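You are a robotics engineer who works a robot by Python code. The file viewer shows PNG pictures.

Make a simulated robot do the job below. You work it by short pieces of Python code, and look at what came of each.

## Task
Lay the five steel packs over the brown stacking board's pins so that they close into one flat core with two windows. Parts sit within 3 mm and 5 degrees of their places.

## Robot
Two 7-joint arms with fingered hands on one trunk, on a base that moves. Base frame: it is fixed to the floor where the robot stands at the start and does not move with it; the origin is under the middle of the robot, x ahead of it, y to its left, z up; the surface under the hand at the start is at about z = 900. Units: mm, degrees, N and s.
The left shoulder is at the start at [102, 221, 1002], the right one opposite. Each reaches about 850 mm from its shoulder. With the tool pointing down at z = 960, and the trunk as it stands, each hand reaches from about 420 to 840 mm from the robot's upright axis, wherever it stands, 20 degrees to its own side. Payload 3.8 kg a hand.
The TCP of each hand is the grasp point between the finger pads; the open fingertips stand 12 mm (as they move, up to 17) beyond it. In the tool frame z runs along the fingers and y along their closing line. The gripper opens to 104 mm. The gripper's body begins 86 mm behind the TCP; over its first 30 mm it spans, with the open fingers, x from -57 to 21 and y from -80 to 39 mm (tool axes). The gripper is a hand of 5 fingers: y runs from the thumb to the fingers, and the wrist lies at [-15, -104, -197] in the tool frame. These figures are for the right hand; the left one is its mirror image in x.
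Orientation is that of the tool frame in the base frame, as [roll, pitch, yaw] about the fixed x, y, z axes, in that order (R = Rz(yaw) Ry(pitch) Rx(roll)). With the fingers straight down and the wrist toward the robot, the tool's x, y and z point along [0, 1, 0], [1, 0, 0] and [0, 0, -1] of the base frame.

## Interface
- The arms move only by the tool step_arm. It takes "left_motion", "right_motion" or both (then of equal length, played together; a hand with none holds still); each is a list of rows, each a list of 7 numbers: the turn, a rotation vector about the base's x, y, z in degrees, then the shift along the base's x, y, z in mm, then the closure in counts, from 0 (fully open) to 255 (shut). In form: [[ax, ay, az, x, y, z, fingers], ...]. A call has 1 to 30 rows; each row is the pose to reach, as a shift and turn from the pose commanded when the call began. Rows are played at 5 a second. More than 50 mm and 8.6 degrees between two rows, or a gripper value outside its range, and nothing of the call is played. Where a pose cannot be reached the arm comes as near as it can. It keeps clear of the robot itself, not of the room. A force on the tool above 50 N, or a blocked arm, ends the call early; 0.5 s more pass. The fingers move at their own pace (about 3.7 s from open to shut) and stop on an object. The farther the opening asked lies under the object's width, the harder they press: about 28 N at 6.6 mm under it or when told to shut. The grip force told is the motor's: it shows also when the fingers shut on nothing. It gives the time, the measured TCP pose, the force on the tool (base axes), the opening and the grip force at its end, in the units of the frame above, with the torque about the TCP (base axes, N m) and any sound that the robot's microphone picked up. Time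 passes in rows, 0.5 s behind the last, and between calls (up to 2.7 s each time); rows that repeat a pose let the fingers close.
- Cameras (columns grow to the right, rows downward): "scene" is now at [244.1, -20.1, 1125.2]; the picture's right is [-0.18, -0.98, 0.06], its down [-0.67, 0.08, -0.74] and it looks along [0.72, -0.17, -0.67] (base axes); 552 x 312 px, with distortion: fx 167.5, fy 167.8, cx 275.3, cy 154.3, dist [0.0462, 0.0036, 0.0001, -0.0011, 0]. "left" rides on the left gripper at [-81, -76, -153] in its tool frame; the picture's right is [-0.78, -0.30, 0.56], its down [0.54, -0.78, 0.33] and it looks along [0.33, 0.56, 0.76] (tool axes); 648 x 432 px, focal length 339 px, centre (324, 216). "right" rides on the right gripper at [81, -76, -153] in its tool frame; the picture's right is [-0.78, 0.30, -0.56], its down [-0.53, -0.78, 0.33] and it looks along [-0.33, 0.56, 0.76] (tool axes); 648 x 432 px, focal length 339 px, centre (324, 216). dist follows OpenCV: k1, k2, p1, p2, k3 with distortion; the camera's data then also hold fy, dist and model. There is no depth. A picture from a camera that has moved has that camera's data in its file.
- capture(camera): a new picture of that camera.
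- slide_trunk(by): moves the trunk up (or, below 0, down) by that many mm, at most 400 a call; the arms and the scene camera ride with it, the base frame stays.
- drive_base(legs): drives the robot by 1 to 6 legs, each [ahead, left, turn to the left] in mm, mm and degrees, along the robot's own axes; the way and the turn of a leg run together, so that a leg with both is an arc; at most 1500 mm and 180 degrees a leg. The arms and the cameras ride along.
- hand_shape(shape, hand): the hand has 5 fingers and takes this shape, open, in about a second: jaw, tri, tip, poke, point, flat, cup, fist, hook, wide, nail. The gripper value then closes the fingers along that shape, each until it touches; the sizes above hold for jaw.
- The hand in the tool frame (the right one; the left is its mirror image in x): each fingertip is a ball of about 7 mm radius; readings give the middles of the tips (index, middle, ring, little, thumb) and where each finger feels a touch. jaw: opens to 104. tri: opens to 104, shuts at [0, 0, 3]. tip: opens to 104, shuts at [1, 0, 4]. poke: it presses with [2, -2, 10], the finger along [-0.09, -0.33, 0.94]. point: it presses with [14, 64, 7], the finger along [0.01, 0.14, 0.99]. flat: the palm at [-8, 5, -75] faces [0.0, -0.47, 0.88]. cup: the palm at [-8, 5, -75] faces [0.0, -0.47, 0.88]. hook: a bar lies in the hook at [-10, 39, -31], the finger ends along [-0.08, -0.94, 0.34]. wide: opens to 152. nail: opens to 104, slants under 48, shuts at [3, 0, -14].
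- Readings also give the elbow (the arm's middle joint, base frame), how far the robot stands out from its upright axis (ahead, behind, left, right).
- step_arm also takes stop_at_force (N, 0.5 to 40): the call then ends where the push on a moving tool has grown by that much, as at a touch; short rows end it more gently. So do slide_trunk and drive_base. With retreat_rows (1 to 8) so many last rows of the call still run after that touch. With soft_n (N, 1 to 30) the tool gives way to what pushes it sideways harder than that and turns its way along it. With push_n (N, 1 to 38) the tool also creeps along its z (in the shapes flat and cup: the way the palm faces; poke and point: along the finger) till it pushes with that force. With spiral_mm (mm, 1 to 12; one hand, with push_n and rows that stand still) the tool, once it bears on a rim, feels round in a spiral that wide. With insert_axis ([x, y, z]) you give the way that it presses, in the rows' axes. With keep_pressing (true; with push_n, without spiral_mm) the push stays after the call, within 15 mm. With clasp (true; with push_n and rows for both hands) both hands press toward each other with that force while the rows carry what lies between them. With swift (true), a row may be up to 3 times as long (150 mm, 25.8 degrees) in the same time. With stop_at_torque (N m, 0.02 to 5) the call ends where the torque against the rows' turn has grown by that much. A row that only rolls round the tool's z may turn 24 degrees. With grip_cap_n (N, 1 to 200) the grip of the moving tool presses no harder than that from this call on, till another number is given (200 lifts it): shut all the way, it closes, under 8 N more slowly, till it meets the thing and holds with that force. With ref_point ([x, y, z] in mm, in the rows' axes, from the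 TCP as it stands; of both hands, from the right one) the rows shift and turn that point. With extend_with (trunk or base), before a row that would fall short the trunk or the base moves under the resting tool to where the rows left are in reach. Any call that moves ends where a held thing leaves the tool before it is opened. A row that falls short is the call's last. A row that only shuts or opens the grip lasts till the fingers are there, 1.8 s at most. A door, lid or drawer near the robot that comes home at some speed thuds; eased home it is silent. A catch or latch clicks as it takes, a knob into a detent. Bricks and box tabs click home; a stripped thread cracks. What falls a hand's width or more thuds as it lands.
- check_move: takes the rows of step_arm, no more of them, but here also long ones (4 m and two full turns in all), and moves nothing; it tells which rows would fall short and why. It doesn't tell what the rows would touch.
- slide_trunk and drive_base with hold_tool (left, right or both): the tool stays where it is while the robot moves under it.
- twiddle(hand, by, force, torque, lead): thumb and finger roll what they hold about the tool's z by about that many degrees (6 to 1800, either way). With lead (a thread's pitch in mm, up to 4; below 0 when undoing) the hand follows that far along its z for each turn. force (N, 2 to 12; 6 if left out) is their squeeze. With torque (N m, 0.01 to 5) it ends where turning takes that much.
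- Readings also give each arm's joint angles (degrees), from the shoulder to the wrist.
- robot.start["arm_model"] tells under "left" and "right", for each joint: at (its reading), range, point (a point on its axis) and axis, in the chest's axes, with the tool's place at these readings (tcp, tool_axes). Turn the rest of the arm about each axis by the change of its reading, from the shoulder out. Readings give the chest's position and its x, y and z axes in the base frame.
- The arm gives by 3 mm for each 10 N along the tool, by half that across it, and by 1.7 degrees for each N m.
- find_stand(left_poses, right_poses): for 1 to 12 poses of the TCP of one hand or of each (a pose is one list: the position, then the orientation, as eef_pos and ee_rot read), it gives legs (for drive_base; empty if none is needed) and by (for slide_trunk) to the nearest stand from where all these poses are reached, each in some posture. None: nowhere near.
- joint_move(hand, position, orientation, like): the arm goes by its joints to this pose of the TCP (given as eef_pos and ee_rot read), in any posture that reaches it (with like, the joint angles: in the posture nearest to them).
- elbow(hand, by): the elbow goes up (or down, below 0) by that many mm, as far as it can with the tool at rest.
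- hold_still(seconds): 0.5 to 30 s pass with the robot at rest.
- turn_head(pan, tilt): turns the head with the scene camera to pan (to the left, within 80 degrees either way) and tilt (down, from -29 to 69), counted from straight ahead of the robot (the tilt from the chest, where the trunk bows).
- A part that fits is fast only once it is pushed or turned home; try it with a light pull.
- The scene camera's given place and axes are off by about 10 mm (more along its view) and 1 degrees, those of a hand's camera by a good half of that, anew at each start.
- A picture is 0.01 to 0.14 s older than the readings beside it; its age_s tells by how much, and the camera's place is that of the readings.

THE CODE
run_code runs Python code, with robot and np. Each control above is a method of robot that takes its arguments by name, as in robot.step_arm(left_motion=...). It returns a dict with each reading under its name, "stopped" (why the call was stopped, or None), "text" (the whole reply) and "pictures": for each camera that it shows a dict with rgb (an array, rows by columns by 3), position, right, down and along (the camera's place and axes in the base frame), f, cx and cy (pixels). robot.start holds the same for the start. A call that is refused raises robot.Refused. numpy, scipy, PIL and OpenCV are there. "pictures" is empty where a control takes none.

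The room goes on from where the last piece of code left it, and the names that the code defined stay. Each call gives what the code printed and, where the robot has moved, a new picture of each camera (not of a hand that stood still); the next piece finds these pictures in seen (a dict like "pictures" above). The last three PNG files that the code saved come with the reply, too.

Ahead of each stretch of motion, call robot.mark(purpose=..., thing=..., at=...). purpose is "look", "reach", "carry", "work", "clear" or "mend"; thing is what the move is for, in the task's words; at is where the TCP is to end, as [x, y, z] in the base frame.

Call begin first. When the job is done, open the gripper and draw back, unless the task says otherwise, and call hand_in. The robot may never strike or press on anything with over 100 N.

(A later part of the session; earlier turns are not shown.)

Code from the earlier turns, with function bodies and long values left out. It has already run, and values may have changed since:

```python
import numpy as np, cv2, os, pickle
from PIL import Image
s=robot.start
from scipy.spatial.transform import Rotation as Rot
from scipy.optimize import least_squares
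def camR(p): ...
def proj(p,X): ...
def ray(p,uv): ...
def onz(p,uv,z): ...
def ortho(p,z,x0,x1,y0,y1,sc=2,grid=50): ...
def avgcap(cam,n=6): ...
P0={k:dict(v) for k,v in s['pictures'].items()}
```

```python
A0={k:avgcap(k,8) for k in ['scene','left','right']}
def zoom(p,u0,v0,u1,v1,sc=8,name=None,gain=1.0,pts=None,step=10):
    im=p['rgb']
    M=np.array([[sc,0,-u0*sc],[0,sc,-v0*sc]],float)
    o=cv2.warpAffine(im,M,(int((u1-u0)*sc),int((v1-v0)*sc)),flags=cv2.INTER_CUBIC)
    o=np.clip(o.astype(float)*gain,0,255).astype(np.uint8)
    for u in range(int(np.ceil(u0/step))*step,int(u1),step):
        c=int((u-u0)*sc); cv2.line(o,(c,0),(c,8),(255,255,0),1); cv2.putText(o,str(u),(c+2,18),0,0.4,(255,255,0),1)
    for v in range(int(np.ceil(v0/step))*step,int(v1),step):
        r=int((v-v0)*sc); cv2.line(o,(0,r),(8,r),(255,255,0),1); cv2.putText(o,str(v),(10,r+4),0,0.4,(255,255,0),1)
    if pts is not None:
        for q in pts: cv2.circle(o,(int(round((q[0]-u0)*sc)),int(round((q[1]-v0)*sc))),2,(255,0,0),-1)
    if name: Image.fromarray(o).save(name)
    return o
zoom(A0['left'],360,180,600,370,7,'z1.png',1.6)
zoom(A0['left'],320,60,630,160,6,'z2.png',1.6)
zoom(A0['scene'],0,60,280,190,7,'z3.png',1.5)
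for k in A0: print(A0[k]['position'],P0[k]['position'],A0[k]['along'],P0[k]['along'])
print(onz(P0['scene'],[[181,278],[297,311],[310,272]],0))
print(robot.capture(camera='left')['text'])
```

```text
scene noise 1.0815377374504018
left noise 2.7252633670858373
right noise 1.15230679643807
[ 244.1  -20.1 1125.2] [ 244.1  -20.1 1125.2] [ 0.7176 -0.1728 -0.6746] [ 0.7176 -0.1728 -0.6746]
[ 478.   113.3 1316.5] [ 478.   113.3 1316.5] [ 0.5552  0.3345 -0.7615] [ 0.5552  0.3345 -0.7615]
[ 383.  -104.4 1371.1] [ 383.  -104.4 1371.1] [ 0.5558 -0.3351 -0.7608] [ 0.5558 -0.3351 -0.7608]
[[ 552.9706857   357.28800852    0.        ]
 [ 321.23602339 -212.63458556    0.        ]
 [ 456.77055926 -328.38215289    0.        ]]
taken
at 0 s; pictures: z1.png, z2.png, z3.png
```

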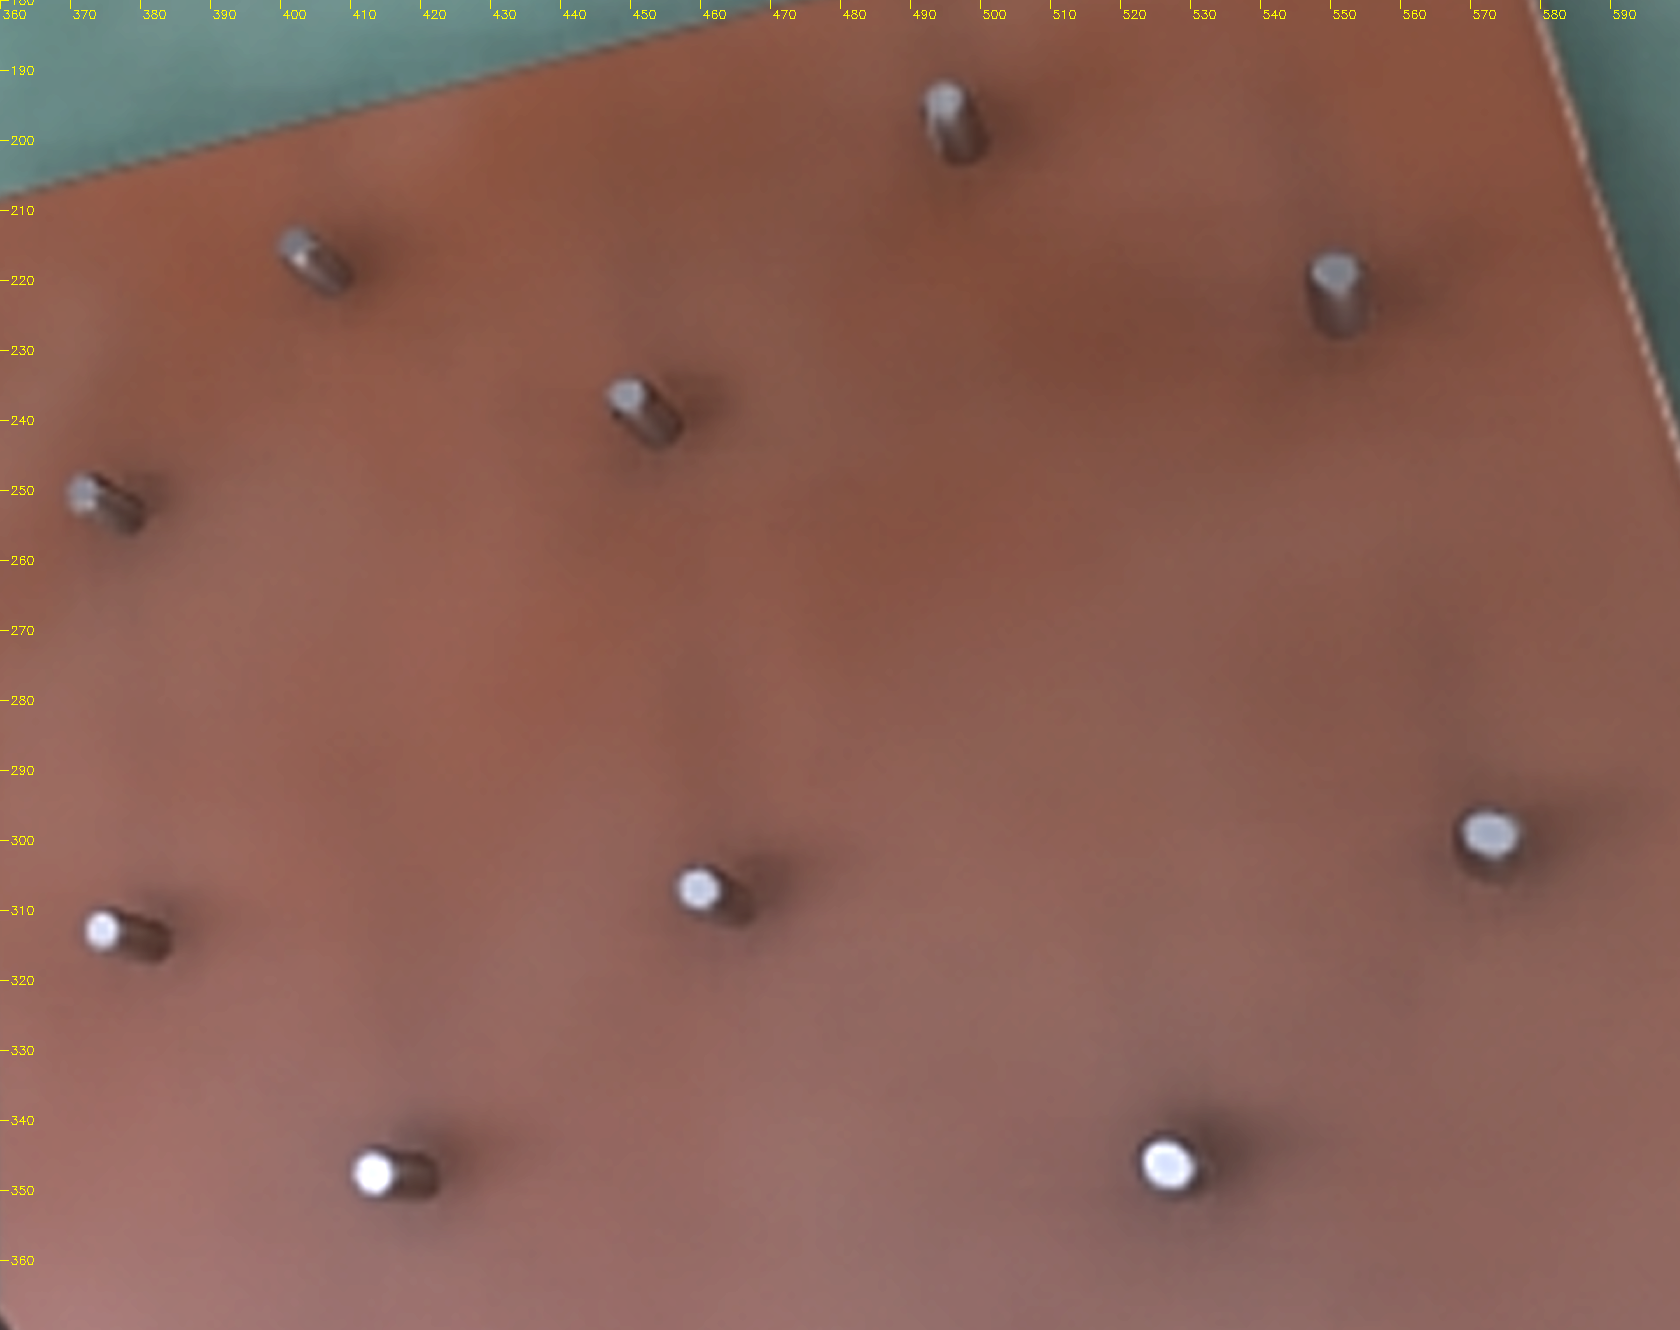

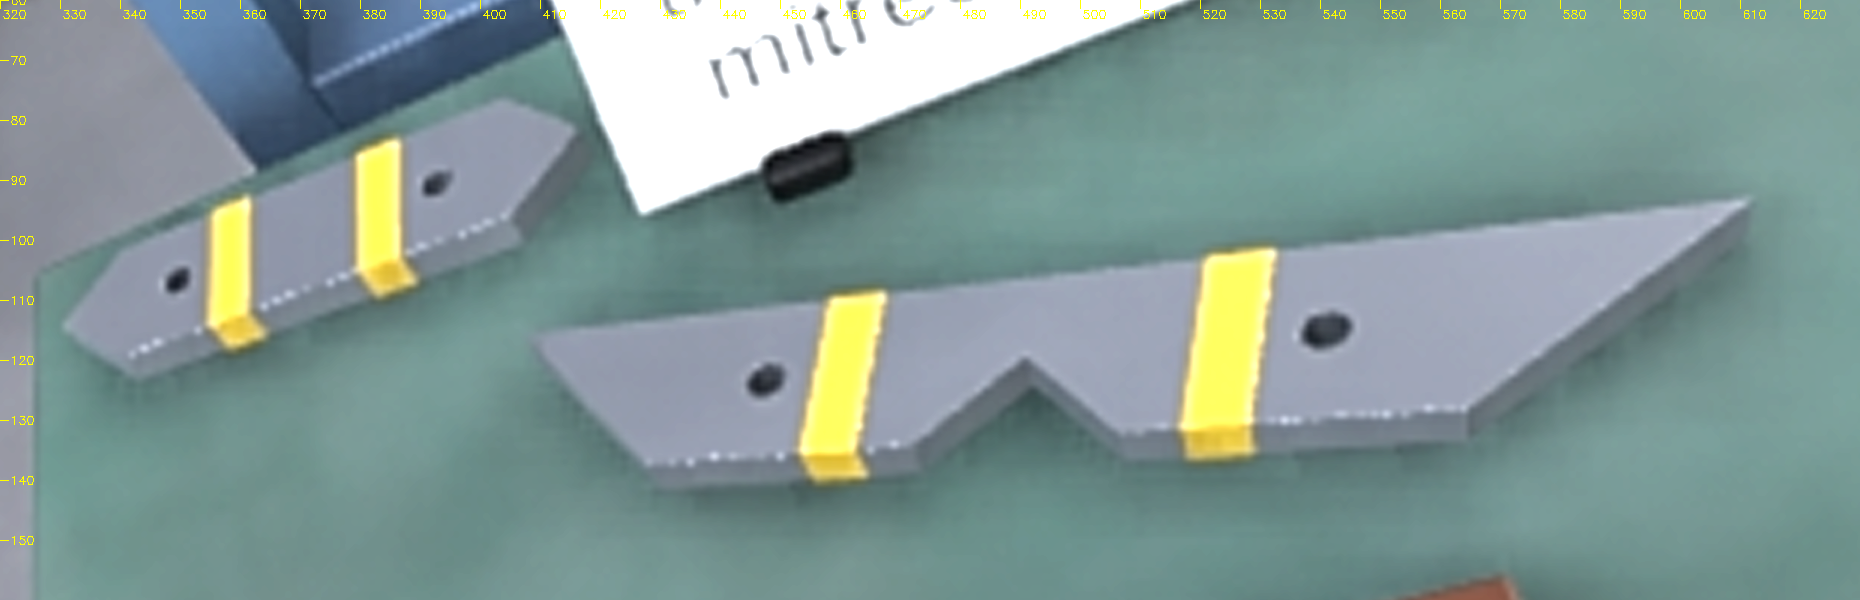

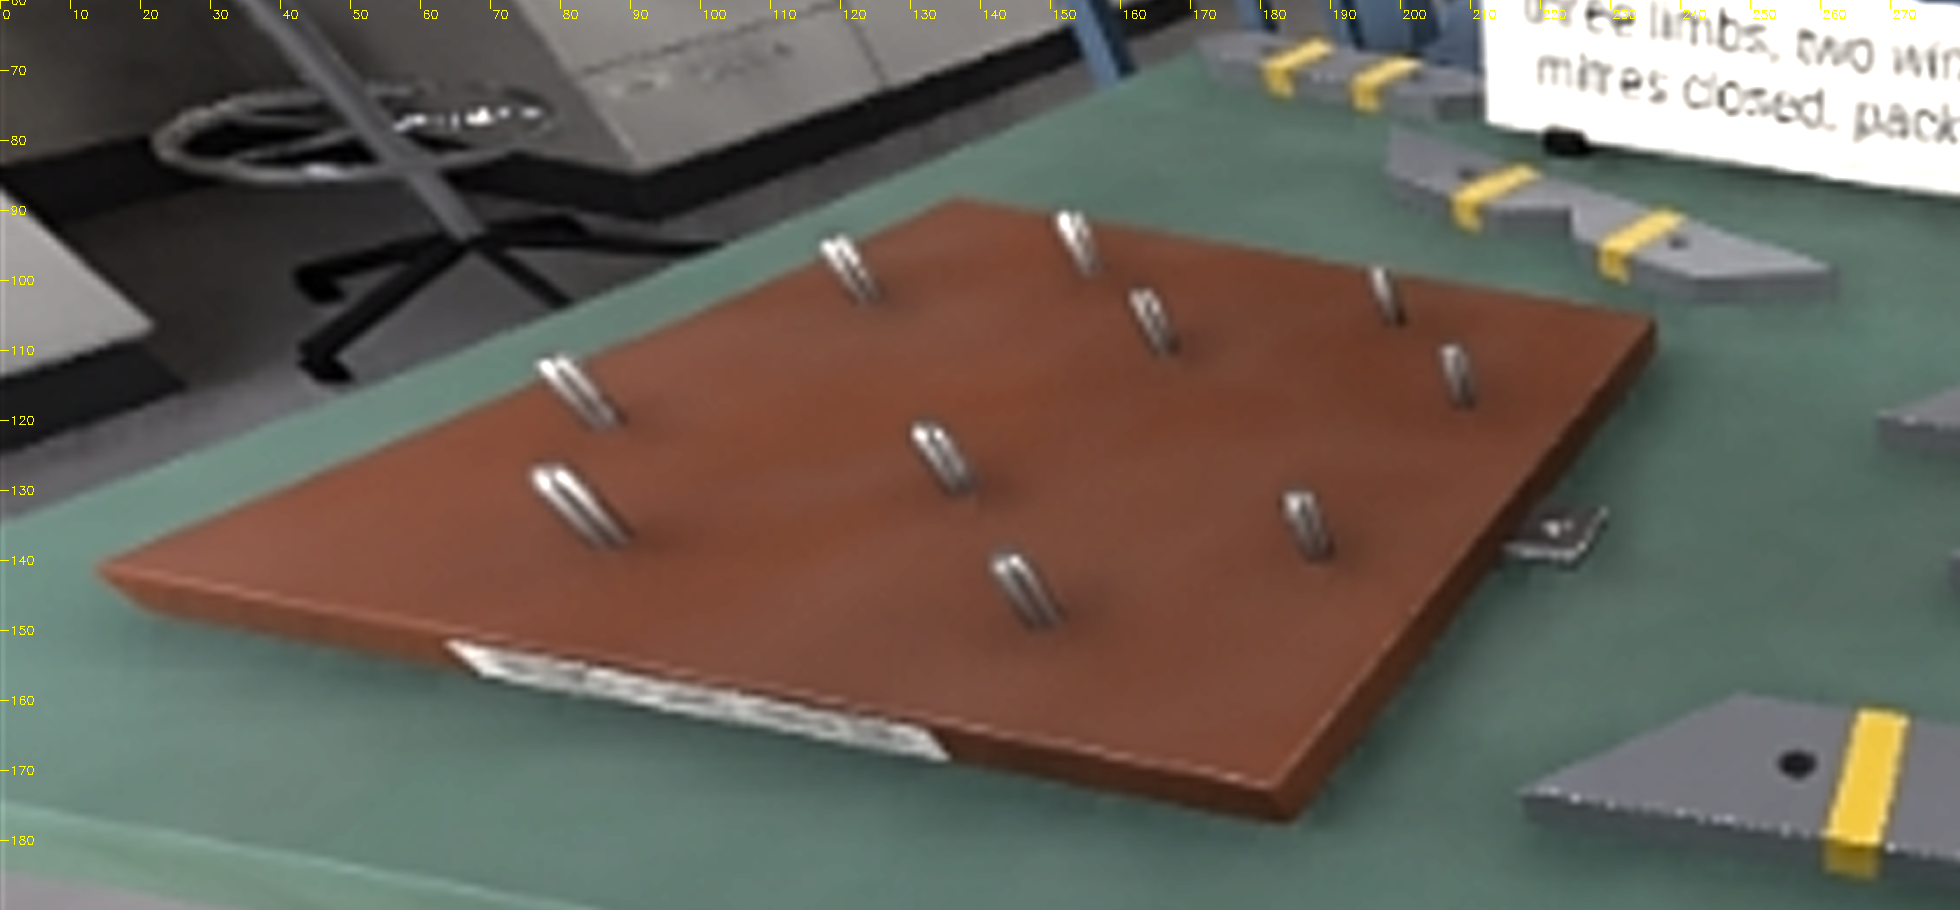

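```python
AM=s['arm_model']
def Rpsi(psi,tilt=0): return Rot.from_euler('z',psi,degrees=True).as_matrix()@Rot.from_euler('y',-tilt,degrees=True).as_matrix()@np.array([[0,1,0],[1,0,0],[0,0,-1.]])
def rpy(R): return Rot.from_matrix(R).as_euler('xyz',degrees=True)
def Rrpy(e): return Rot.from_euler('xyz',e,degrees=True).as_matrix()
def pose(x,y,z,psi): return [x,y,z,180,0,90+psi]
PICK={'A':(762,33,-40),'B':(562,-200,-18),'C':(483,-187,-24),'D':(418,-75,-19),'E':(917,140,-22)}
PL={'far':(672,130,-22),'near':(524,187,-22),'L':(636,251),'M':(598,158),'R':(560,66)}
def fs(l=None,r=None):
    kw={}
    if l: kw['left_poses']=l
    if r: kw['right_poses']=r
    try: return robot.find_stand(**kw)['text']
    except Exception as e: return 'ERR '+str(e)
for k,(x,y,ps) in PICK.items():
    print(k,'L',fs(l=[pose(x,y,918,ps)]),'| R',fs(r=[pose(x,y,918,ps)]))
for k in ['far','near']:
    x,y,ps=PL[k]; print(k,'L',fs(l=[pose(x,y,930,ps)]),'| R',fs(r=[pose(x,y,930,ps)]))
for k in 'LMR':
    x,y=PL[k]
    for ps in (68,-112):
        print(k,ps,'L',fs(l=[pose(x,y,930,ps)]),'| R',fs(r=[pose(x,y,930,ps)]))
```

```text
A L legs: [[75.0, 0.0, 0.0], [0.0, 0.0, -15.0]]
by: 0.0 | R legs: [[150.0, 150.0, 0.0]]
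by: 0.0
B L legs: [[75.0, 0.0, 0.0]]
by: 0.0 | R legs: []
by: 0.0
C L legs: []
by: 0.0 | R legs: []
by: 0.0
D L legs: []
by: 0.0 | R legs: []
by: 0.0
E L legs: [[150.0, 75.0, 0.0], [0.0, 0.0, -30.0]]
by: 0.0 | R legs: [[225.0, 375.0, 0.0]]
by: 0.0
far L legs: []
by: 0.0 | R legs: [[75.0, 150.0, 0.0]]
by: 0.0
near L legs: []
by: 0.0 | R legs: [[0.0, 75.0, 0.0]]
by: 0.0
L 68 L legs: []
by: 0.0 | R legs: [[75.0, 150.0, 0.0]]
by: 0.0
L -112 L legs: [[75.0, 0.0, 0.0], [0.0, 0.0, -15.0]]
by: 0.0 | R legs: [[225.0, 300.0, 0.0]]
by: 0.0
M 68 L legs: []
by: 0.0 | R legs: [[75.0, 0.0, 0.0]]
by: 0.0
M -112 L legs: [[75.0, 0.0, 0.0]]
by: 0.0 | R legs: [[150.0, 225.0, 0.0]]
by: 0.0
R 68 L legs: []
by: 0.0 | R legs: []
by: 0.0
R -112 L legs: [[75.0, 0.0, 0.0]]
by: 0.0 | R legs: [[75.0, 150.0, 0.0]]
by: 0.0
at 0 s; pictures: scene
```

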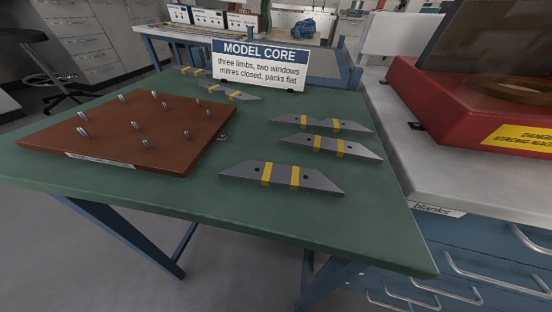

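```python
def rodr(a,t):
    K=np.array([[0,-a[2],a[1]],[a[2],0,-a[0]],[-a[1],a[0],0]]); return np.eye(3)+np.sin(t)*K+(1-np.cos(t))*K@K
MM={h:dict(at=np.array(m['at']),rng=np.array(m['range']),pt=np.array(m['point']),ax=np.array(m['axis'])/np.linalg.norm(m['axis'],axis=1,keepdims=True),tcp=np.array(m['tcp']),R=np.array(m['tool_axes']).T) for h,m in AM.items()}
def fk(h,q):
    m=MM[h]; R=np.eye(3); t=np.zeros(3); pts=[]
    for i in range(7):
        pts.append(R@m['pt'][i]+t)
        Ri=rodr(m['ax'][i],np.radians(q[i]-m['at'][i])); ti=m['pt'][i]-Ri@m['pt'][i]
        t=R@ti+t; R=R@Ri
    return R@m['tcp']+t,R@m['R'],np.array(pts)
C0=np.array(s['chest position']); CR0=np.array(s['chest axes']).T
def chest(bx,by,hd,c=C0,cr=CR0):
    Rz=Rot.from_euler('z',hd,degrees=True).as_matrix(); return Rz@c+[bx,by,0],Rz@cr
def ik(h,p,R,ch,q0,w=0.02):
    c,cr=ch; pl=cr.T@(np.array(p)-c); Rl=cr.T@R; m=MM[h]
    def f(q):
        a,b,_=fk(h,q); return np.r_[a-pl,np.degrees(Rot.from_matrix(b@Rl.T).as_rotvec())*3,(q-q0)*w]
    r=least_squares(f,np.clip(q0,m['rng'][:,0]+.1,m['rng'][:,1]-.1),bounds=(m['rng'][:,0],m['rng'][:,1]),max_nfev=60)
    pts=fk(h,r.x)[2]@cr.T+c
    return r.x,np.linalg.norm(r.fun[:6]),pts
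for h in MM:
    for q4 in (2,10,20,30,45,90,120,144):
        q=MM[h]['at'].copy(); q[3]=q4; pts=fk(h,q)[2]; print(h,q4,np.linalg.norm(pts[5]-pts[1]).round(),end='; ')
    print()
def wr(h,x,y,z,psi): return np.array([x,y,z])+Rpsi(psi)@[15 if h=='left' else -15,-104,-197]
for st in [(130,160,-22),(150,120,-25),(160,200,-22),(130,220,-22),(180,150,-15),(120,150,-35)]:
    ch=chest(*st); print(st,'edge dist',343-0.928*st[0]+0.373*st[1])
    for h in MM:
        sh=ch[1]@MM[h]['pt'][1]+ch[0]; out=[]
        T={**{k:(x,y,920,ps) for k,(x,y,ps) in PICK.items()},'far':(672,130,932,-22),'near':(524,187,932,-22)}
        for k in 'LMR':
            for ps in (68,-112): T[k+str(ps)]=(*PL[k],932,ps)
        Rz=Rot.from_euler('z',st[2],degrees=True).as_matrix()
        for k,v in T.items():
            w=wr(h,*v); wl=Rz.T@(w-[st[0],st[1],0]); out.append(f'{k}:{np.linalg.norm(w-sh):.0f}({wl[0]:.0f},{wl[1]:.0f})')
        print('  ',h,' '.join(out))
```

```text
left 2 621.0; left 10 623.0; left 20 621.0; left 30 614.0; left 45 596.0; left 90 481.0; left 120 363.0; left 144 250.0; 
right 2 621.0; right 10 623.0; right 20 621.0; right 30 614.0; right 45 596.0; right 90 481.0; right 120 363.0; right 144 250.0; 
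(130, 160, -22) edge dist 282.04
   left A:455(539,165) B:519(431,-164) C:479(354,-171) D:372(250,-100) E:548(633,291) far:334(410,190) near:199(251,188) L68:346(420,170) L-112:403(450,378) M68:374(420,69) M-112:375(450,277) R68:424(419,-30) R-112:372(449,178)
   right A:570(530,137) B:351(433,-194) C:277(353,-201) D:210(252,-130) E:727(633,261) far:507(410,160) near:427(251,158) L68:539(450,170) L-112:691(420,378) M68:471(450,69) M-112:605(420,277) R68:416(449,-30) R-112:526(419,178)
(150, 120, -25) edge dist 248.55999999999997
   left A:409(495,221) B:465(404,-114) C:428(327,-124) D:325(220,-59) E:511(582,352) far:292(364,239) near:165(206,228) L68:302(376,219) L-112:381(395,429) M68:322(380,119) M-112:341(400,328) R68:369(385,20) R-112:328(404,229)
   right A:577(487,192) B:335(407,-143) C:262(328,-154) D:214(223,-89) E:735(584,322) far:521(366,209) near:452(208,198) L68:552(406,221) L-112:712(365,427) M68:478(410,121) M-112:623(370,327) R68:416(415,21) R-112:540(374,227)
(160, 200, -22) edge dist 269.12
   left A:452(526,117) B:548(418,-213) C:514(341,-219) D:410(238,-149) E:531(620,243) far:331(397,142) near:204(238,139) L68:345(407,122) L-112:375(437,330) M68:386(407,21) M-112:358(437,229) R68:445(406,-78) R-112:369(436,130)
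   right A:531(517,89) B:339(420,-242) C:266(340,-249) D:184(239,-179) E:686(620,213) far:463(397,112) near:380(238,109) L68:496(437,122) L-112:643(407,330) M68:433(437,21) M-112:559(407,229) R68:385(436,-78) R-112:482(406,130)
(130, 220, -22) edge dist 304.42
   left A:487(562,110) B:575(453,-220) C:537(376,-227) D:429(273,-156) E:566(656,236) far:364(432,135) near:231(274,132) L68:379(443,114) L-112:405(473,322) M68:418(442,14) M-112:391(472,222) R68:474(441,-86) R-112:403(471,122)
   right A:555(552,81) B:372(455,-250) C:299(375,-256) D:211(274,-186) E:709(656,206) far:481(432,105) near:388(274,102) L68:516(473,114) L-112:654(443,322) M68:457(472,14) M-112:573(442,222) R68:414(471,-86) R-112:500(441,122)
(180, 150, -15) edge dist 231.90999999999997
   left A:437(505,95) B:521(356,-219) C:485(280,-216) D:382(185,-134) E:524(613,209) far:316(379,136) near:188(221,152) L68:330(387,114) L-112:375(442,317) M68:364(374,15) M-112:351(429,217) R68:420(361,-84) R-112:354(416,119)
   right A:499(492,68) B:279(355,-249) C:209(275,-246) D:153(183,-163) E:657(609,179) far:445(375,106) near:385(218,123) L68:475(417,111) L-112:638(412,321) M68:402(404,11) M-112:548(399,221) R68:343(391,-88) R-112:464(387,122)
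(120, 150, -35) edge dist 287.59
   left A:412(491,296) B:462(459,-49) C:424(386,-73) D:321(269,-28) E:515(554,440) far:295(359,291) near:167(205,253) L68:305(374,274) L-112:387(356,483) M68:323(396,176) M-112:346(378,385) R68:368(417,79) R-112:331(400,288)
   right A:633(488,267) B:409(468,-78) C:334(391,-102) D:267(277,-56) E:790(561,411) far:566(366,262) near:476(212,224) L68:599(403,281) L-112:745(327,477) M68:533(425,183) M-112:662(349,379) R68:479(447,86) R-112:584(371,282)
at 0 s; pictures: none, as the robot has not moved
```

```python
zoom(A0['right'],0,190,300,410,6,'z1.png',1.3)
zoom(A0['right'],0,0,220,170,8,'z2.png',1.4)
zoom(A0['scene'],205,100,395,205,9,'z3.png',1.5)
Lp=[pose(762,33,918,-40),pose(672,130,930,-22),pose(917,140,918,-22),pose(598,158,930,-112),pose(418,-75,918,-19),pose(636,251,930,-112)]
Rp=[pose(562,-200,918,-18),pose(524,187,930,-22),pose(483,-187,918,-24),pose(560,66,930,68)]
print(fs(Lp,Rp))
```

```text
legs: [[150.0, 225.0, 0.0], [0.0, 0.0, -30.0]]
by: 0.0
at 0 s; pictures: scene, z1.png, z2.png, z3.png
```

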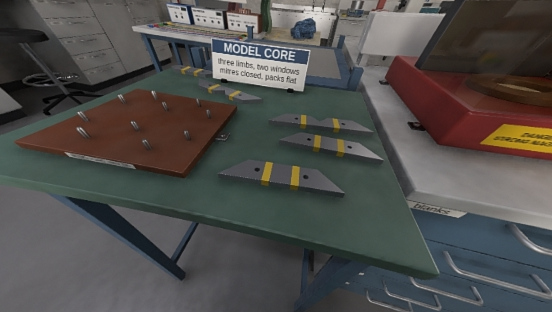

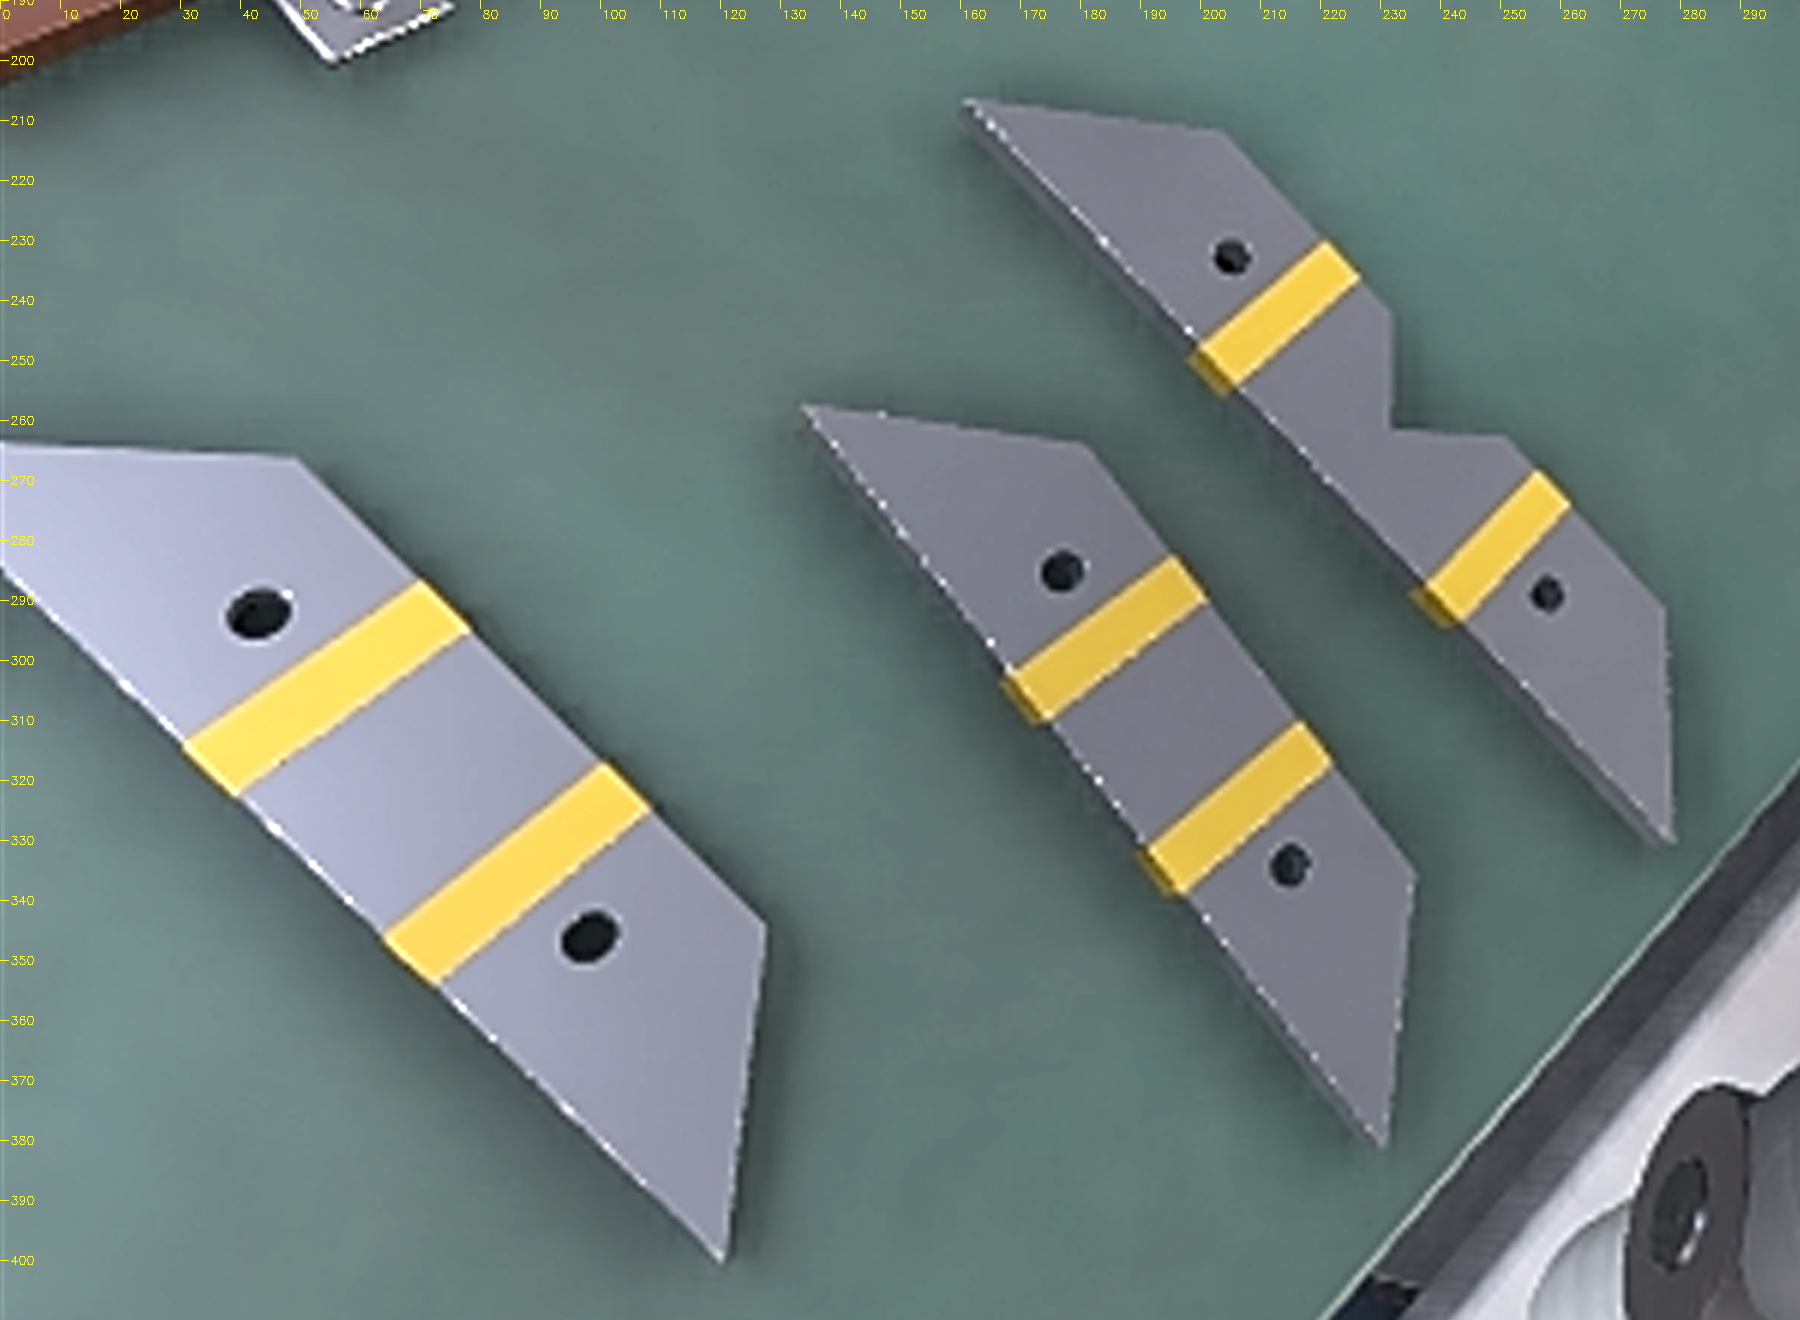

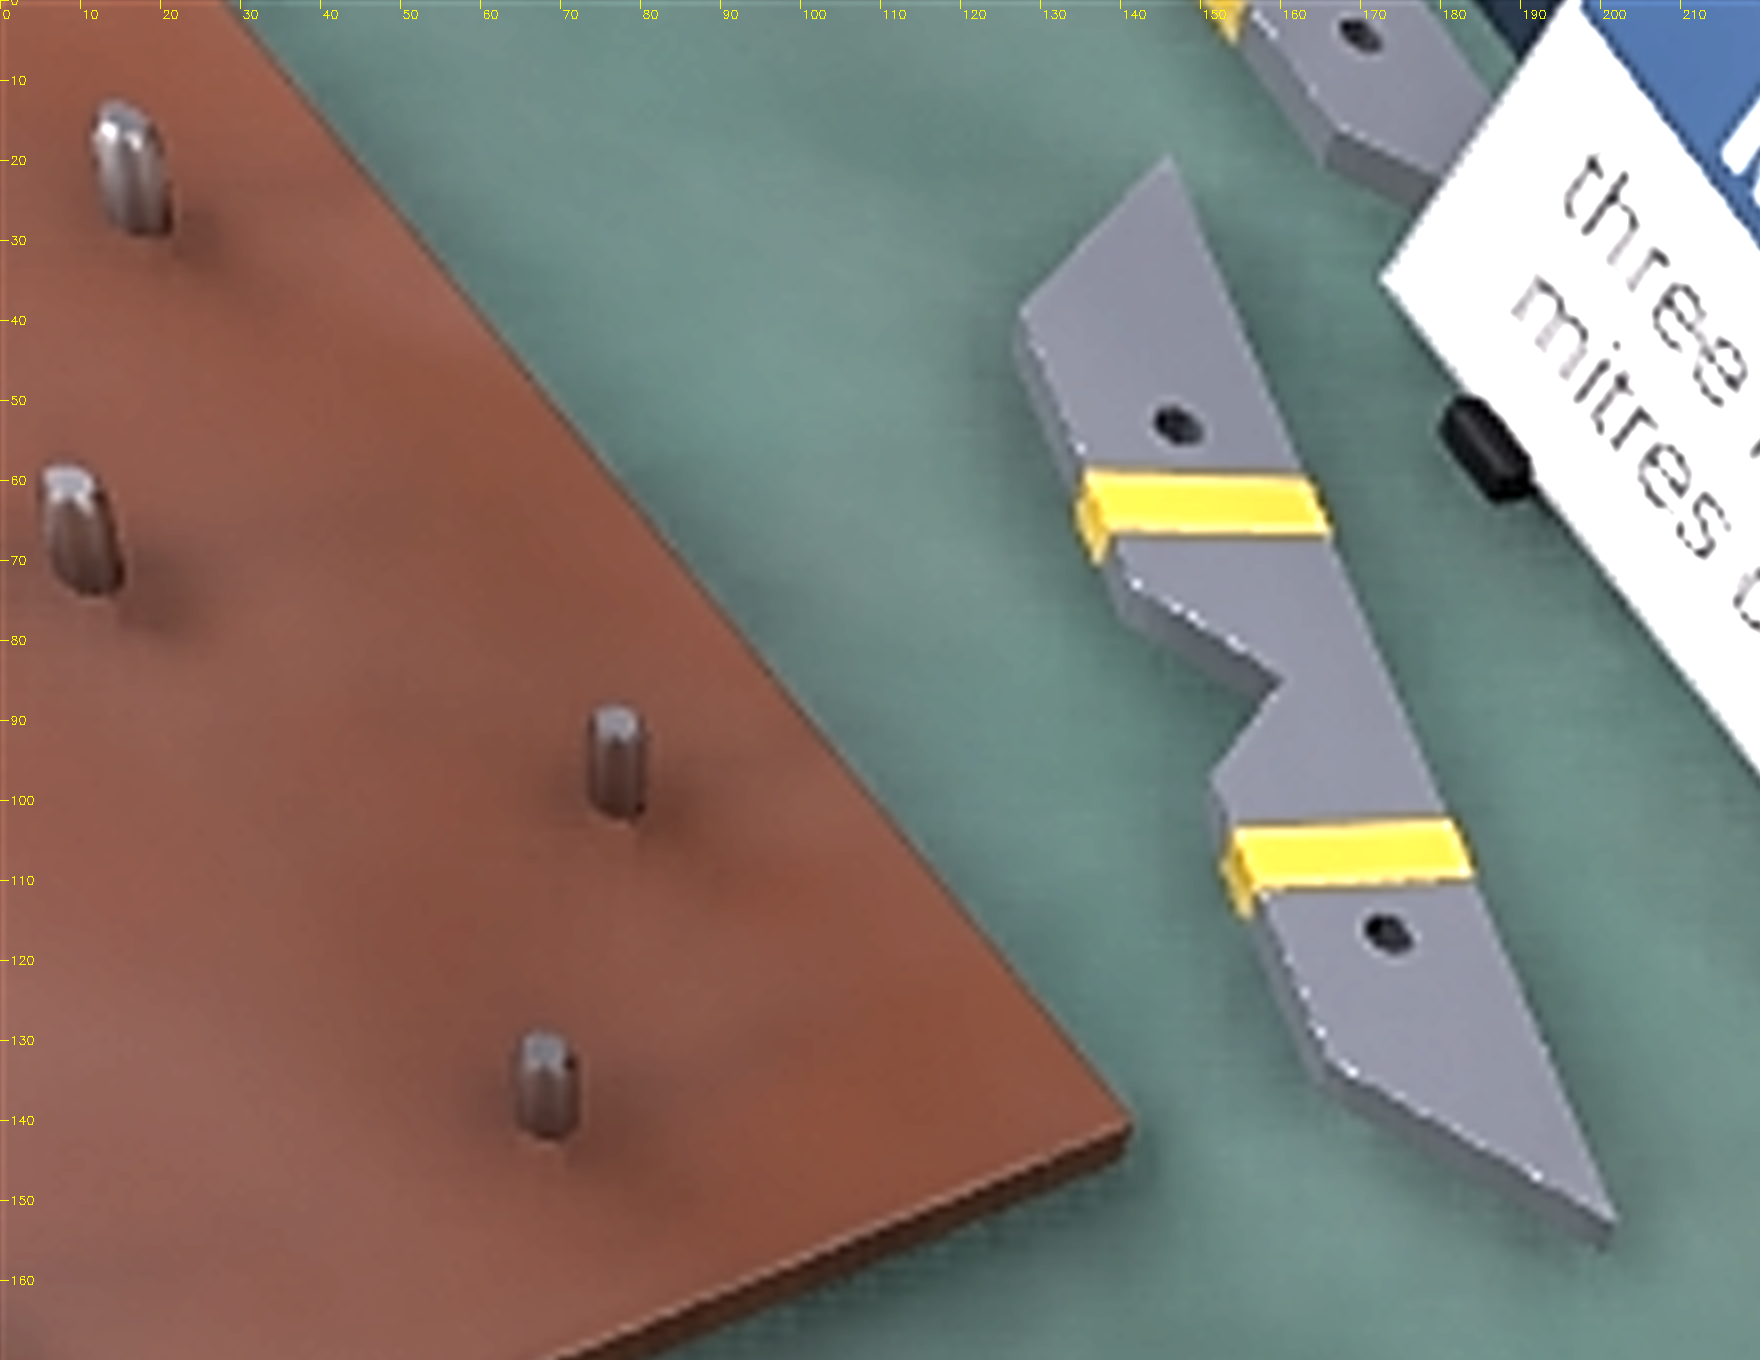

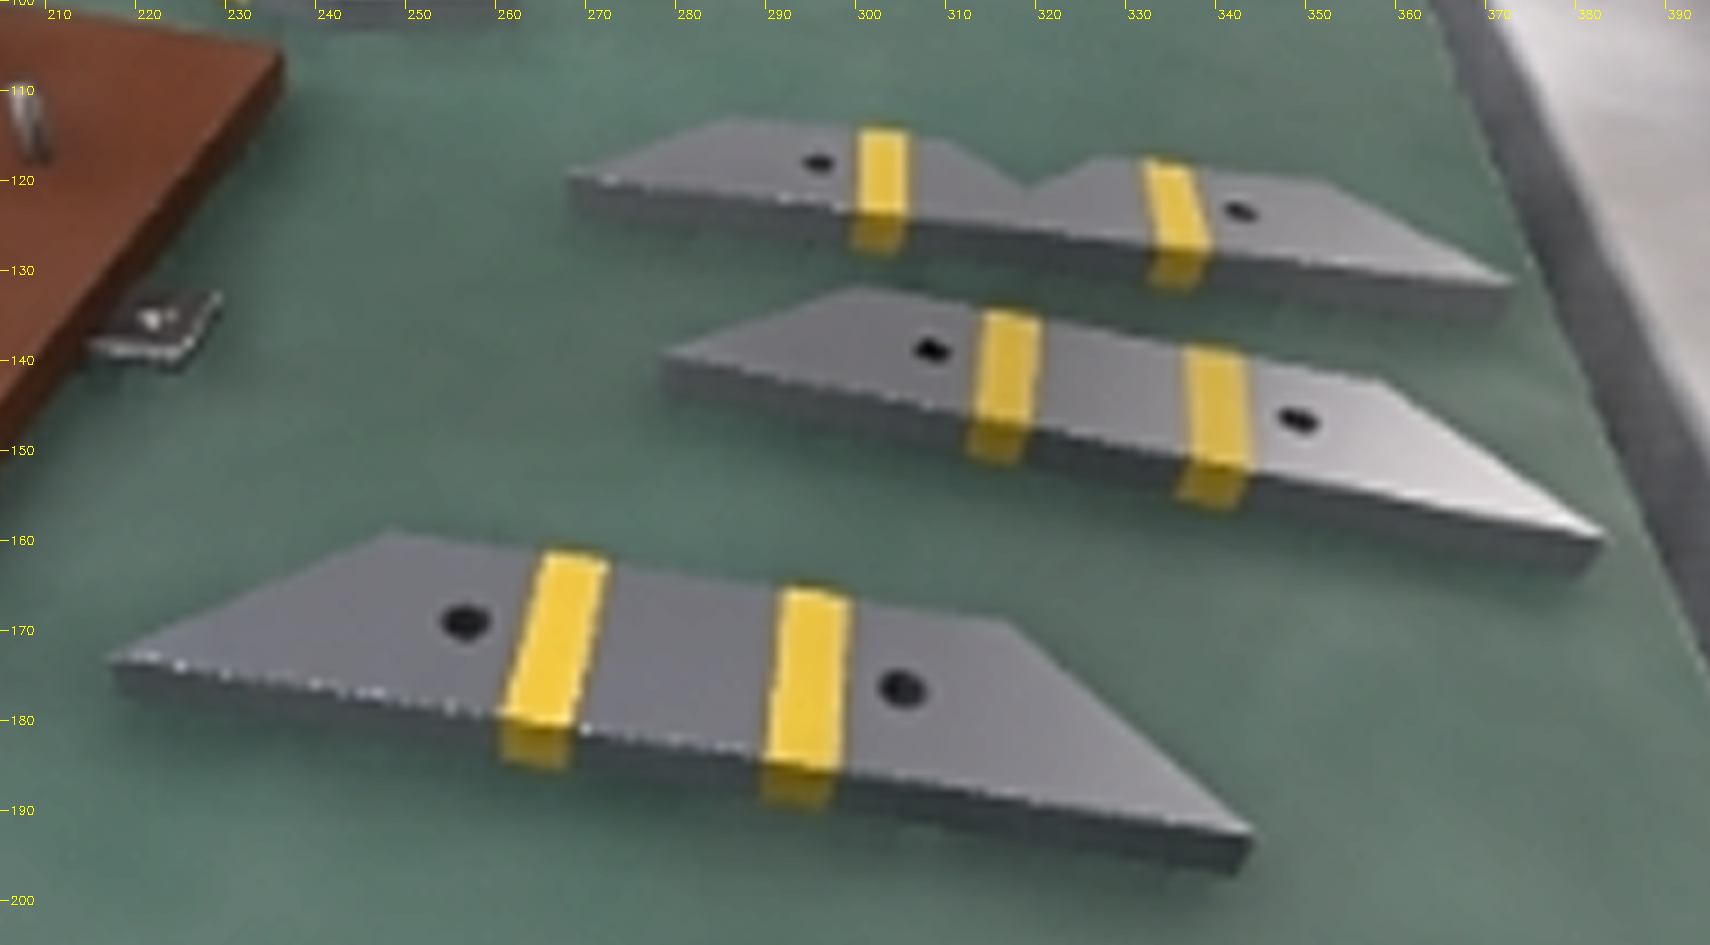

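```python
from scipy.ndimage import map_coordinates, gaussian_filter1d
G=dict(W=39.,Ly=116.,Ll=96.,Lc=76.,T=11.,hy=54.,hl=39.,rh=4.5,ty=38.,tl=23.,tw=6.,bu=131.,bv=111.,Tb=12.,Hp=20.,rp=3.9,rt=2.8,px=96.,py=76.,zt=905.,nw=19.5,nd=0.)
PAR={k:np.array([v]) for k,v in G.items()}
PRI={k:(PAR[k].copy(),np.array([10.])) for k in PAR}
def addpar(k,v,sig):
    PAR[k]=np.array(v,float); PRI[k]=(PAR[k].copy(),np.array(sig,float))
for k,v in dict(A=(750,25,140),B=(562,-200,-18),C=(483,-187,-24),D=(418,-75,-19),E=(917,140,-22),bd=(596,158,-22)).items(): addpar('o'+k,v,[100,100,100])
for c in ('left','right'): addpar('m'+c,np.zeros(6),[4,4,5,.5,.5,.5])
addpar('mscene',np.zeros(6),[7,7,10,.9,.9,.9])
KIND=dict(A='y',B='y',C='l',D='l',E='c')
def g(P,k): return P[k][0]
def Rth(th):
    t=np.radians(th); return np.array([[np.sin(t),np.cos(t),0],[-np.cos(t),np.sin(t),0],[0,0,1]])
def rv(v): return cv2.Rodrigues(np.radians(np.asarray(v,float)))[0]
def objT(P,o):
    # origin: middle of the top face
    v=P['o'+o]
    if len(v)==6: return rv([v[3],v[4],0])@Rth(v[5]),v[:3]
    z=g(P,'zt')+(g(P,'Tb') if o=='bd' else g(P,'T')+(g(P,'Tb') if o.endswith('p') else 0))
    return Rth(v[2]),np.array([v[0],v[1],z])
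def poly(P,o):
    if o=='bd': u,v=g(P,'bu'),g(P,'bv'); return np.array([[-u,-v],[u,-v],[u,v],[-u,v]])
    k=KIND[o[0]]; w=g(P,'W')/2
    if k=='y': L=g(P,'Ly'); n=g(P,'nw'); return np.array([[-L,-w],[L,-w],[L-2*w,w],[n,w],[0,w-n],[-n,w],[-L+2*w,w]])
    if k=='l': L=g(P,'Ll'); return np.array([[-L,-w],[L,-w],[L-2*w,w],[-L+2*w,w]])
    L=g(P,'Lc'); return np.array([[-L+w,-w],[L-w,-w],[L,0],[L-w,w],[-L+w,w],[-L,0]])
def holes(P,o):
    if o=='bd':
        hy,hl,px,py=[g(P,k) for k in('hy','hl','px','py')]
        return np.array([[-hy,py],[hy,py],[-px,hl],[0,hl],[px,hl],[-px,-hl],[0,-hl],[px,-hl],[-hy,-py],[hy,-py]])
    h=g(P,'hy' if KIND[o[0]]=='y' else 'hl'); return np.array([[-h,0],[h,0]])
NC=16; ANG=np.arange(NC)*2*np.pi/NC; CIR=np.c_[np.cos(ANG),np.sin(ANG)]
def keypts(P,o):
    # dict of local key point arrays
    pl=poly(P,o); H=holes(P,o); z=lambda a,zz: np.c_[a,np.full(len(a),zz)]
    if o=='bd':
        return dict(c=z(pl,0),b=z(pl,-g(P,'Tb')),h=z(H,g(P,'Hp')),f=z(H,0),r=z((H[:,None]+CIR*g(P,'rt')).reshape(-1,2),g(P,'Hp')))
    t=g(P,'ty' if KIND[o[0]]=='y' else 'tl'); tw=g(P,'tw'); w=g(P,'W')/2
    tp=np.array([[a,b] for a in(-t-tw,-t+tw,t-tw,t+tw) for b in(-w,w)])
    return dict(c=z(pl,0),b=z(pl,-g(P,'T')),h=z(H,0),t=z(tp,0.1),r=z((H[:,None]+CIR*g(P,'rh')).reshape(-1,2),0))
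def wpts(P,o):
    R,t=objT(P,o); return {k:v@R.T+t for k,v in keypts(P,o).items()}
VIEWS={}
def addview(n,p,cam,sig=(.3,.06)):
    VIEWS[n]=dict(p=p,cam=cam,pts=[],edges={}); addpar('v'+n,np.zeros(6),[sig[0]]*3+[sig[1]]*3)
def vcam(P,n):
    V=VIEWS[n]; p=dict(V['p']); R=camR(p); U,_,Vt=np.linalg.svd(R); R=U@Vt
    m=P['m'+V['cam']]; d=P['v'+n]
    pos=p['position']+R@m[:3]; R=R@rv(m[3:]); piv=pos+R[:,2]*(0 if V['cam']=='scene' else 180)
    dR=rv(d[3:]); p['position']=dR@(pos-piv)+piv+d[:3]; R=dR@R
    if V.get('grp'):
        e=P[V['grp']]; dR=rv([0,0,e[2]]); p['position']=dR@p['position']+[e[0],e[1],0]; R=dR@R
    p['right'],p['down'],p['along']=R.T; return p
def vres(P,n,cache):
    V=VIEWS[n]; c=vcam(P,n); out=[]
    def W(o):
        if o not in cache: cache[o]=wpts(P,o)
        return cache[o]
    if V['pts']:
        X=np.array([W(o)[k][i] for o,k,i,uv,sg in V['pts']])
        out.append(((proj(c,X)-np.array([q[3] for q in V['pts']]))/np.array([q[4] for q in V['pts']])[:,None]).ravel())
    for (o,k),E in V['edges'].items():
        if k=='s':
            F=W(o)['f'][E['i']]; X=F+E['dirn']*g(P,'rp')+np.outer(E['t'],[0,0,1])
        else:
            K=W(o)[k]; X=K[E['i']]*(1-E['t'][:,None])+K[E['j']]*E['t'][:,None]
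        out.append(((proj(c,X)-E['uv'])*E['n']).sum(1)/E['sg'])
    return np.concatenate(out) if out else np.zeros(0)
def vdeps(n):
    V=VIEWS[n]; return set(G)|{'m'+V['cam'],'v'+n,V.get('grp')}|{'o'+q[0] for q in V['pts']}|{'o'+o for o,k in V['edges']}
def solve(free=None,views=None,it=6,show=True):
    free=list(PAR) if free is None else free; views=list(VIEWS) if views is None else views
    idx={};N=0
    for k in free: idx[k]=N; N+=len(PAR[k])
    for _ in range(it):
        H=np.zeros((N,N)); b=np.zeros(N)
        for k in free:
            sl=slice(idx[k],idx[k]+len(PAR[k])); w=1/PRI[k][1]**2; H[sl,sl]+=np.diag(w); b[sl]+=w*(PAR[k]-PRI[k][0])
        for n in views:
            c0={}; r=vres(PAR,n,c0)
            if not len(r): continue
            cols=[];J=[]
            for k in vdeps(n)&set(free):
                for i in range(len(PAR[k])):
                    PAR[k][i]+=1e-3; J.append((vres(PAR,n,c0 if k[0] in 'mv' and k not in G else {})-r)/1e-3); PAR[k][i]-=1e-3; cols.append(idx[k]+i)
            if not cols: continue
            J=np.array(J).T; w=1/(1+(r/1.5)**2)
            H[np.ix_(cols,cols)]+=J.T@(J*w[:,None]); b[cols]+=J.T@(w*r)
        dx=-np.linalg.solve(H,b)
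        for k in free: PAR[k]+=dx[idx[k]:idx[k]+len(PAR[k])]
        if np.abs(dx).max()<0.01: break
    sd=np.sqrt(np.diag(np.linalg.inv(H)))
    if show:
        print(' '.join(f'{k}={PAR[k][0]:.2f}({sd[idx[k]]:.2f})' for k in free if k in G))
        for k in free:
            if k not in G and (k[0]!='v' or show==2): print(k,PAR[k].round(2),'+-',sd[idx[k]:idx[k]+len(PAR[k])].round(2))
        print({n:(len(r:=vres(PAR,n,{})),round(float(np.median(np.abs(r))),2) if len(r) else 0) for n in views})
np.set_printoptions(suppress=True,linewidth=170)
def marks(n,u0,v0,sc,L,sg=0.4):
    for o,k,i,x,y in L: VIEWS[n]['pts'].append((o,k,i,np.array([u0+x/sc,v0+y/sc]),sg*(1 if k=='h' else 2.5)))
for k in A0: addview(k[0]+'0',A0[k],k)
marks('l0',360,180,7,[('bd','h',i,*q) for i,q in enumerate([(294,242),(944,99),(83,494),(627,394),(1335,272),(102,930),(699,888),(1490,833),(373,1173),(1168,1165)])],0.25)
marks('l0',320,60,6,[('E','h',0,177,280),('E','h',1,435,183),('E','c',5,62,325),('E','c',2,578,128),('E','c',1,513,216),('E','c',3,502,97),('A','h',1,765,380),('A','h',0,1326,330),('A','c',1,530,336),('A','c',0,1755,197),('A','c',4,1026,358),('A','c',6,1468,407),('A','b',6,1468,438),('A','c',2,644,465),('bd','c',2,1508,575)],0.25)
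marks('l0',-.33,-.33,3,[('bd','c',3,1067,631),('bd','c',1,1943,1172)])
marks('s0',0,60,7,[('bd','h',i,*q) for i,q in enumerate([(1067,213),(1379,269),(832,238),(1141,291),(1452,346),(551,357),(924,426),(1297,494),(545,469),(1006,556)])]+[('bd','f',i,*q) for i,q in enumerate([(1090,271),(1395,321),(868,298),(1167,350),(1465,403),(610,424),(961,488),(1320,555),(613,541),(1046,622)])]+[('bd','c',0,93,568),('bd','c',1,1275,787),('bd','b',1,1295,823),('bd','c',2,1655,315),('bd','c',3,955,197),('A','h',0,1678,242),('A','h',1,1468,173),('A','c',0,1836,269)])
marks('r0',0,190,6,[('D','h',0,259,613),('D','h',1,589,937),('D','c',1,724,1265),('D','c',2,767,927),('D','c',3,297,457),('C','h',0,1062,571),('C','h',1,1289,864),('C','c',0,800,404),('C','c',1,1387,1148),('C','c',2,1416,873),('C','c',3,1086,444),('B','h',0,1231,257),('B','h',1,1547,594),('B','c',0,963,98),('B','c',1,1676,842),('B','c',4,1392,430)],0.25)
marks('r0',0,0,8,[('bd','h',0,119,117),('bd','h',3,68,482),('bd','h',1,616,722),('bd','h',4,545,1049),('A','h',1,1177,426),('A','h',0,1388,934),('A','c',1,1169,154),('A','c',0,1618,1222),('A','c',4,1283,681),('E','h',1,1360,35),('bd','c',2,1133,1123)],0.25)
marks('s0',205,100,9,[('B','h',0,818,163),('B','h',1,1240,212),('B','c',0,565,174),('B','c',1,1518,281),('C','h',0,932,350),('C','h',1,1298,420),('C','c',0,660,356),('C','c',1,1607,538),('D','h',0,465,622),('D','h',1,902,689),('D','c',0,105,657),('D','c',1,1256,832),('D','b',1,1240,877)],0.25)
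solve(it=25)
```

```text
W=39.19(0.59) Ly=118.04(1.64) Ll=98.19(1.37) Lc=78.95(1.25) T=10.95(0.99) hy=54.51(0.75) hl=39.55(0.54) rh=4.50(10.00) ty=38.00(10.00) tl=23.00(10.00) tw=6.00(10.00) bu=132.84(1.84) bv=112.62(1.58) Tb=13.77(1.21) Hp=19.93(0.59) rp=3.90(10.00) rt=2.80(10.00) px=98.95(1.36) py=79.15(1.09) zt=901.39(6.01) nw=19.70(0.63) nd=0.00(10.00)
oA [748.53  21.65 140.69] +- [5.76 3.44 0.35]
oB [ 564.79 -198.57  -17.62] +- [4.01 4.04 0.38]
oC [ 485.31 -187.11  -24.11] +- [3.44 3.84 0.38]
oD [420.96 -76.37 -19.01] +- [3.08 3.02 0.35]
oE [917.37 132.19 -25.08] +- [7.99 4.42 0.52]
obd [594.09 154.44 -21.88] +- [4.15 3.69 0.33]
mleft [ 0.41 -0.17 -5.26  0.23  0.27  0.07] +- [3.21 2.83 3.2  0.24 0.2  0.28]
mright [-2.03 -1.74  0.42  0.2   0.35 -0.32] +- [3.13 2.81 3.24 0.22 0.23 0.26]
mscene [ 1.85  0.21  9.62 -0.68  0.01  0.14] +- [3.   4.08 3.24 0.14 0.26 0.24]
{'s0': (82, 0.25), 'l0': (54, 0.26), 'r0': (54, 0.26)}
at 0 s; pictures: none, as the robot has not moved
```

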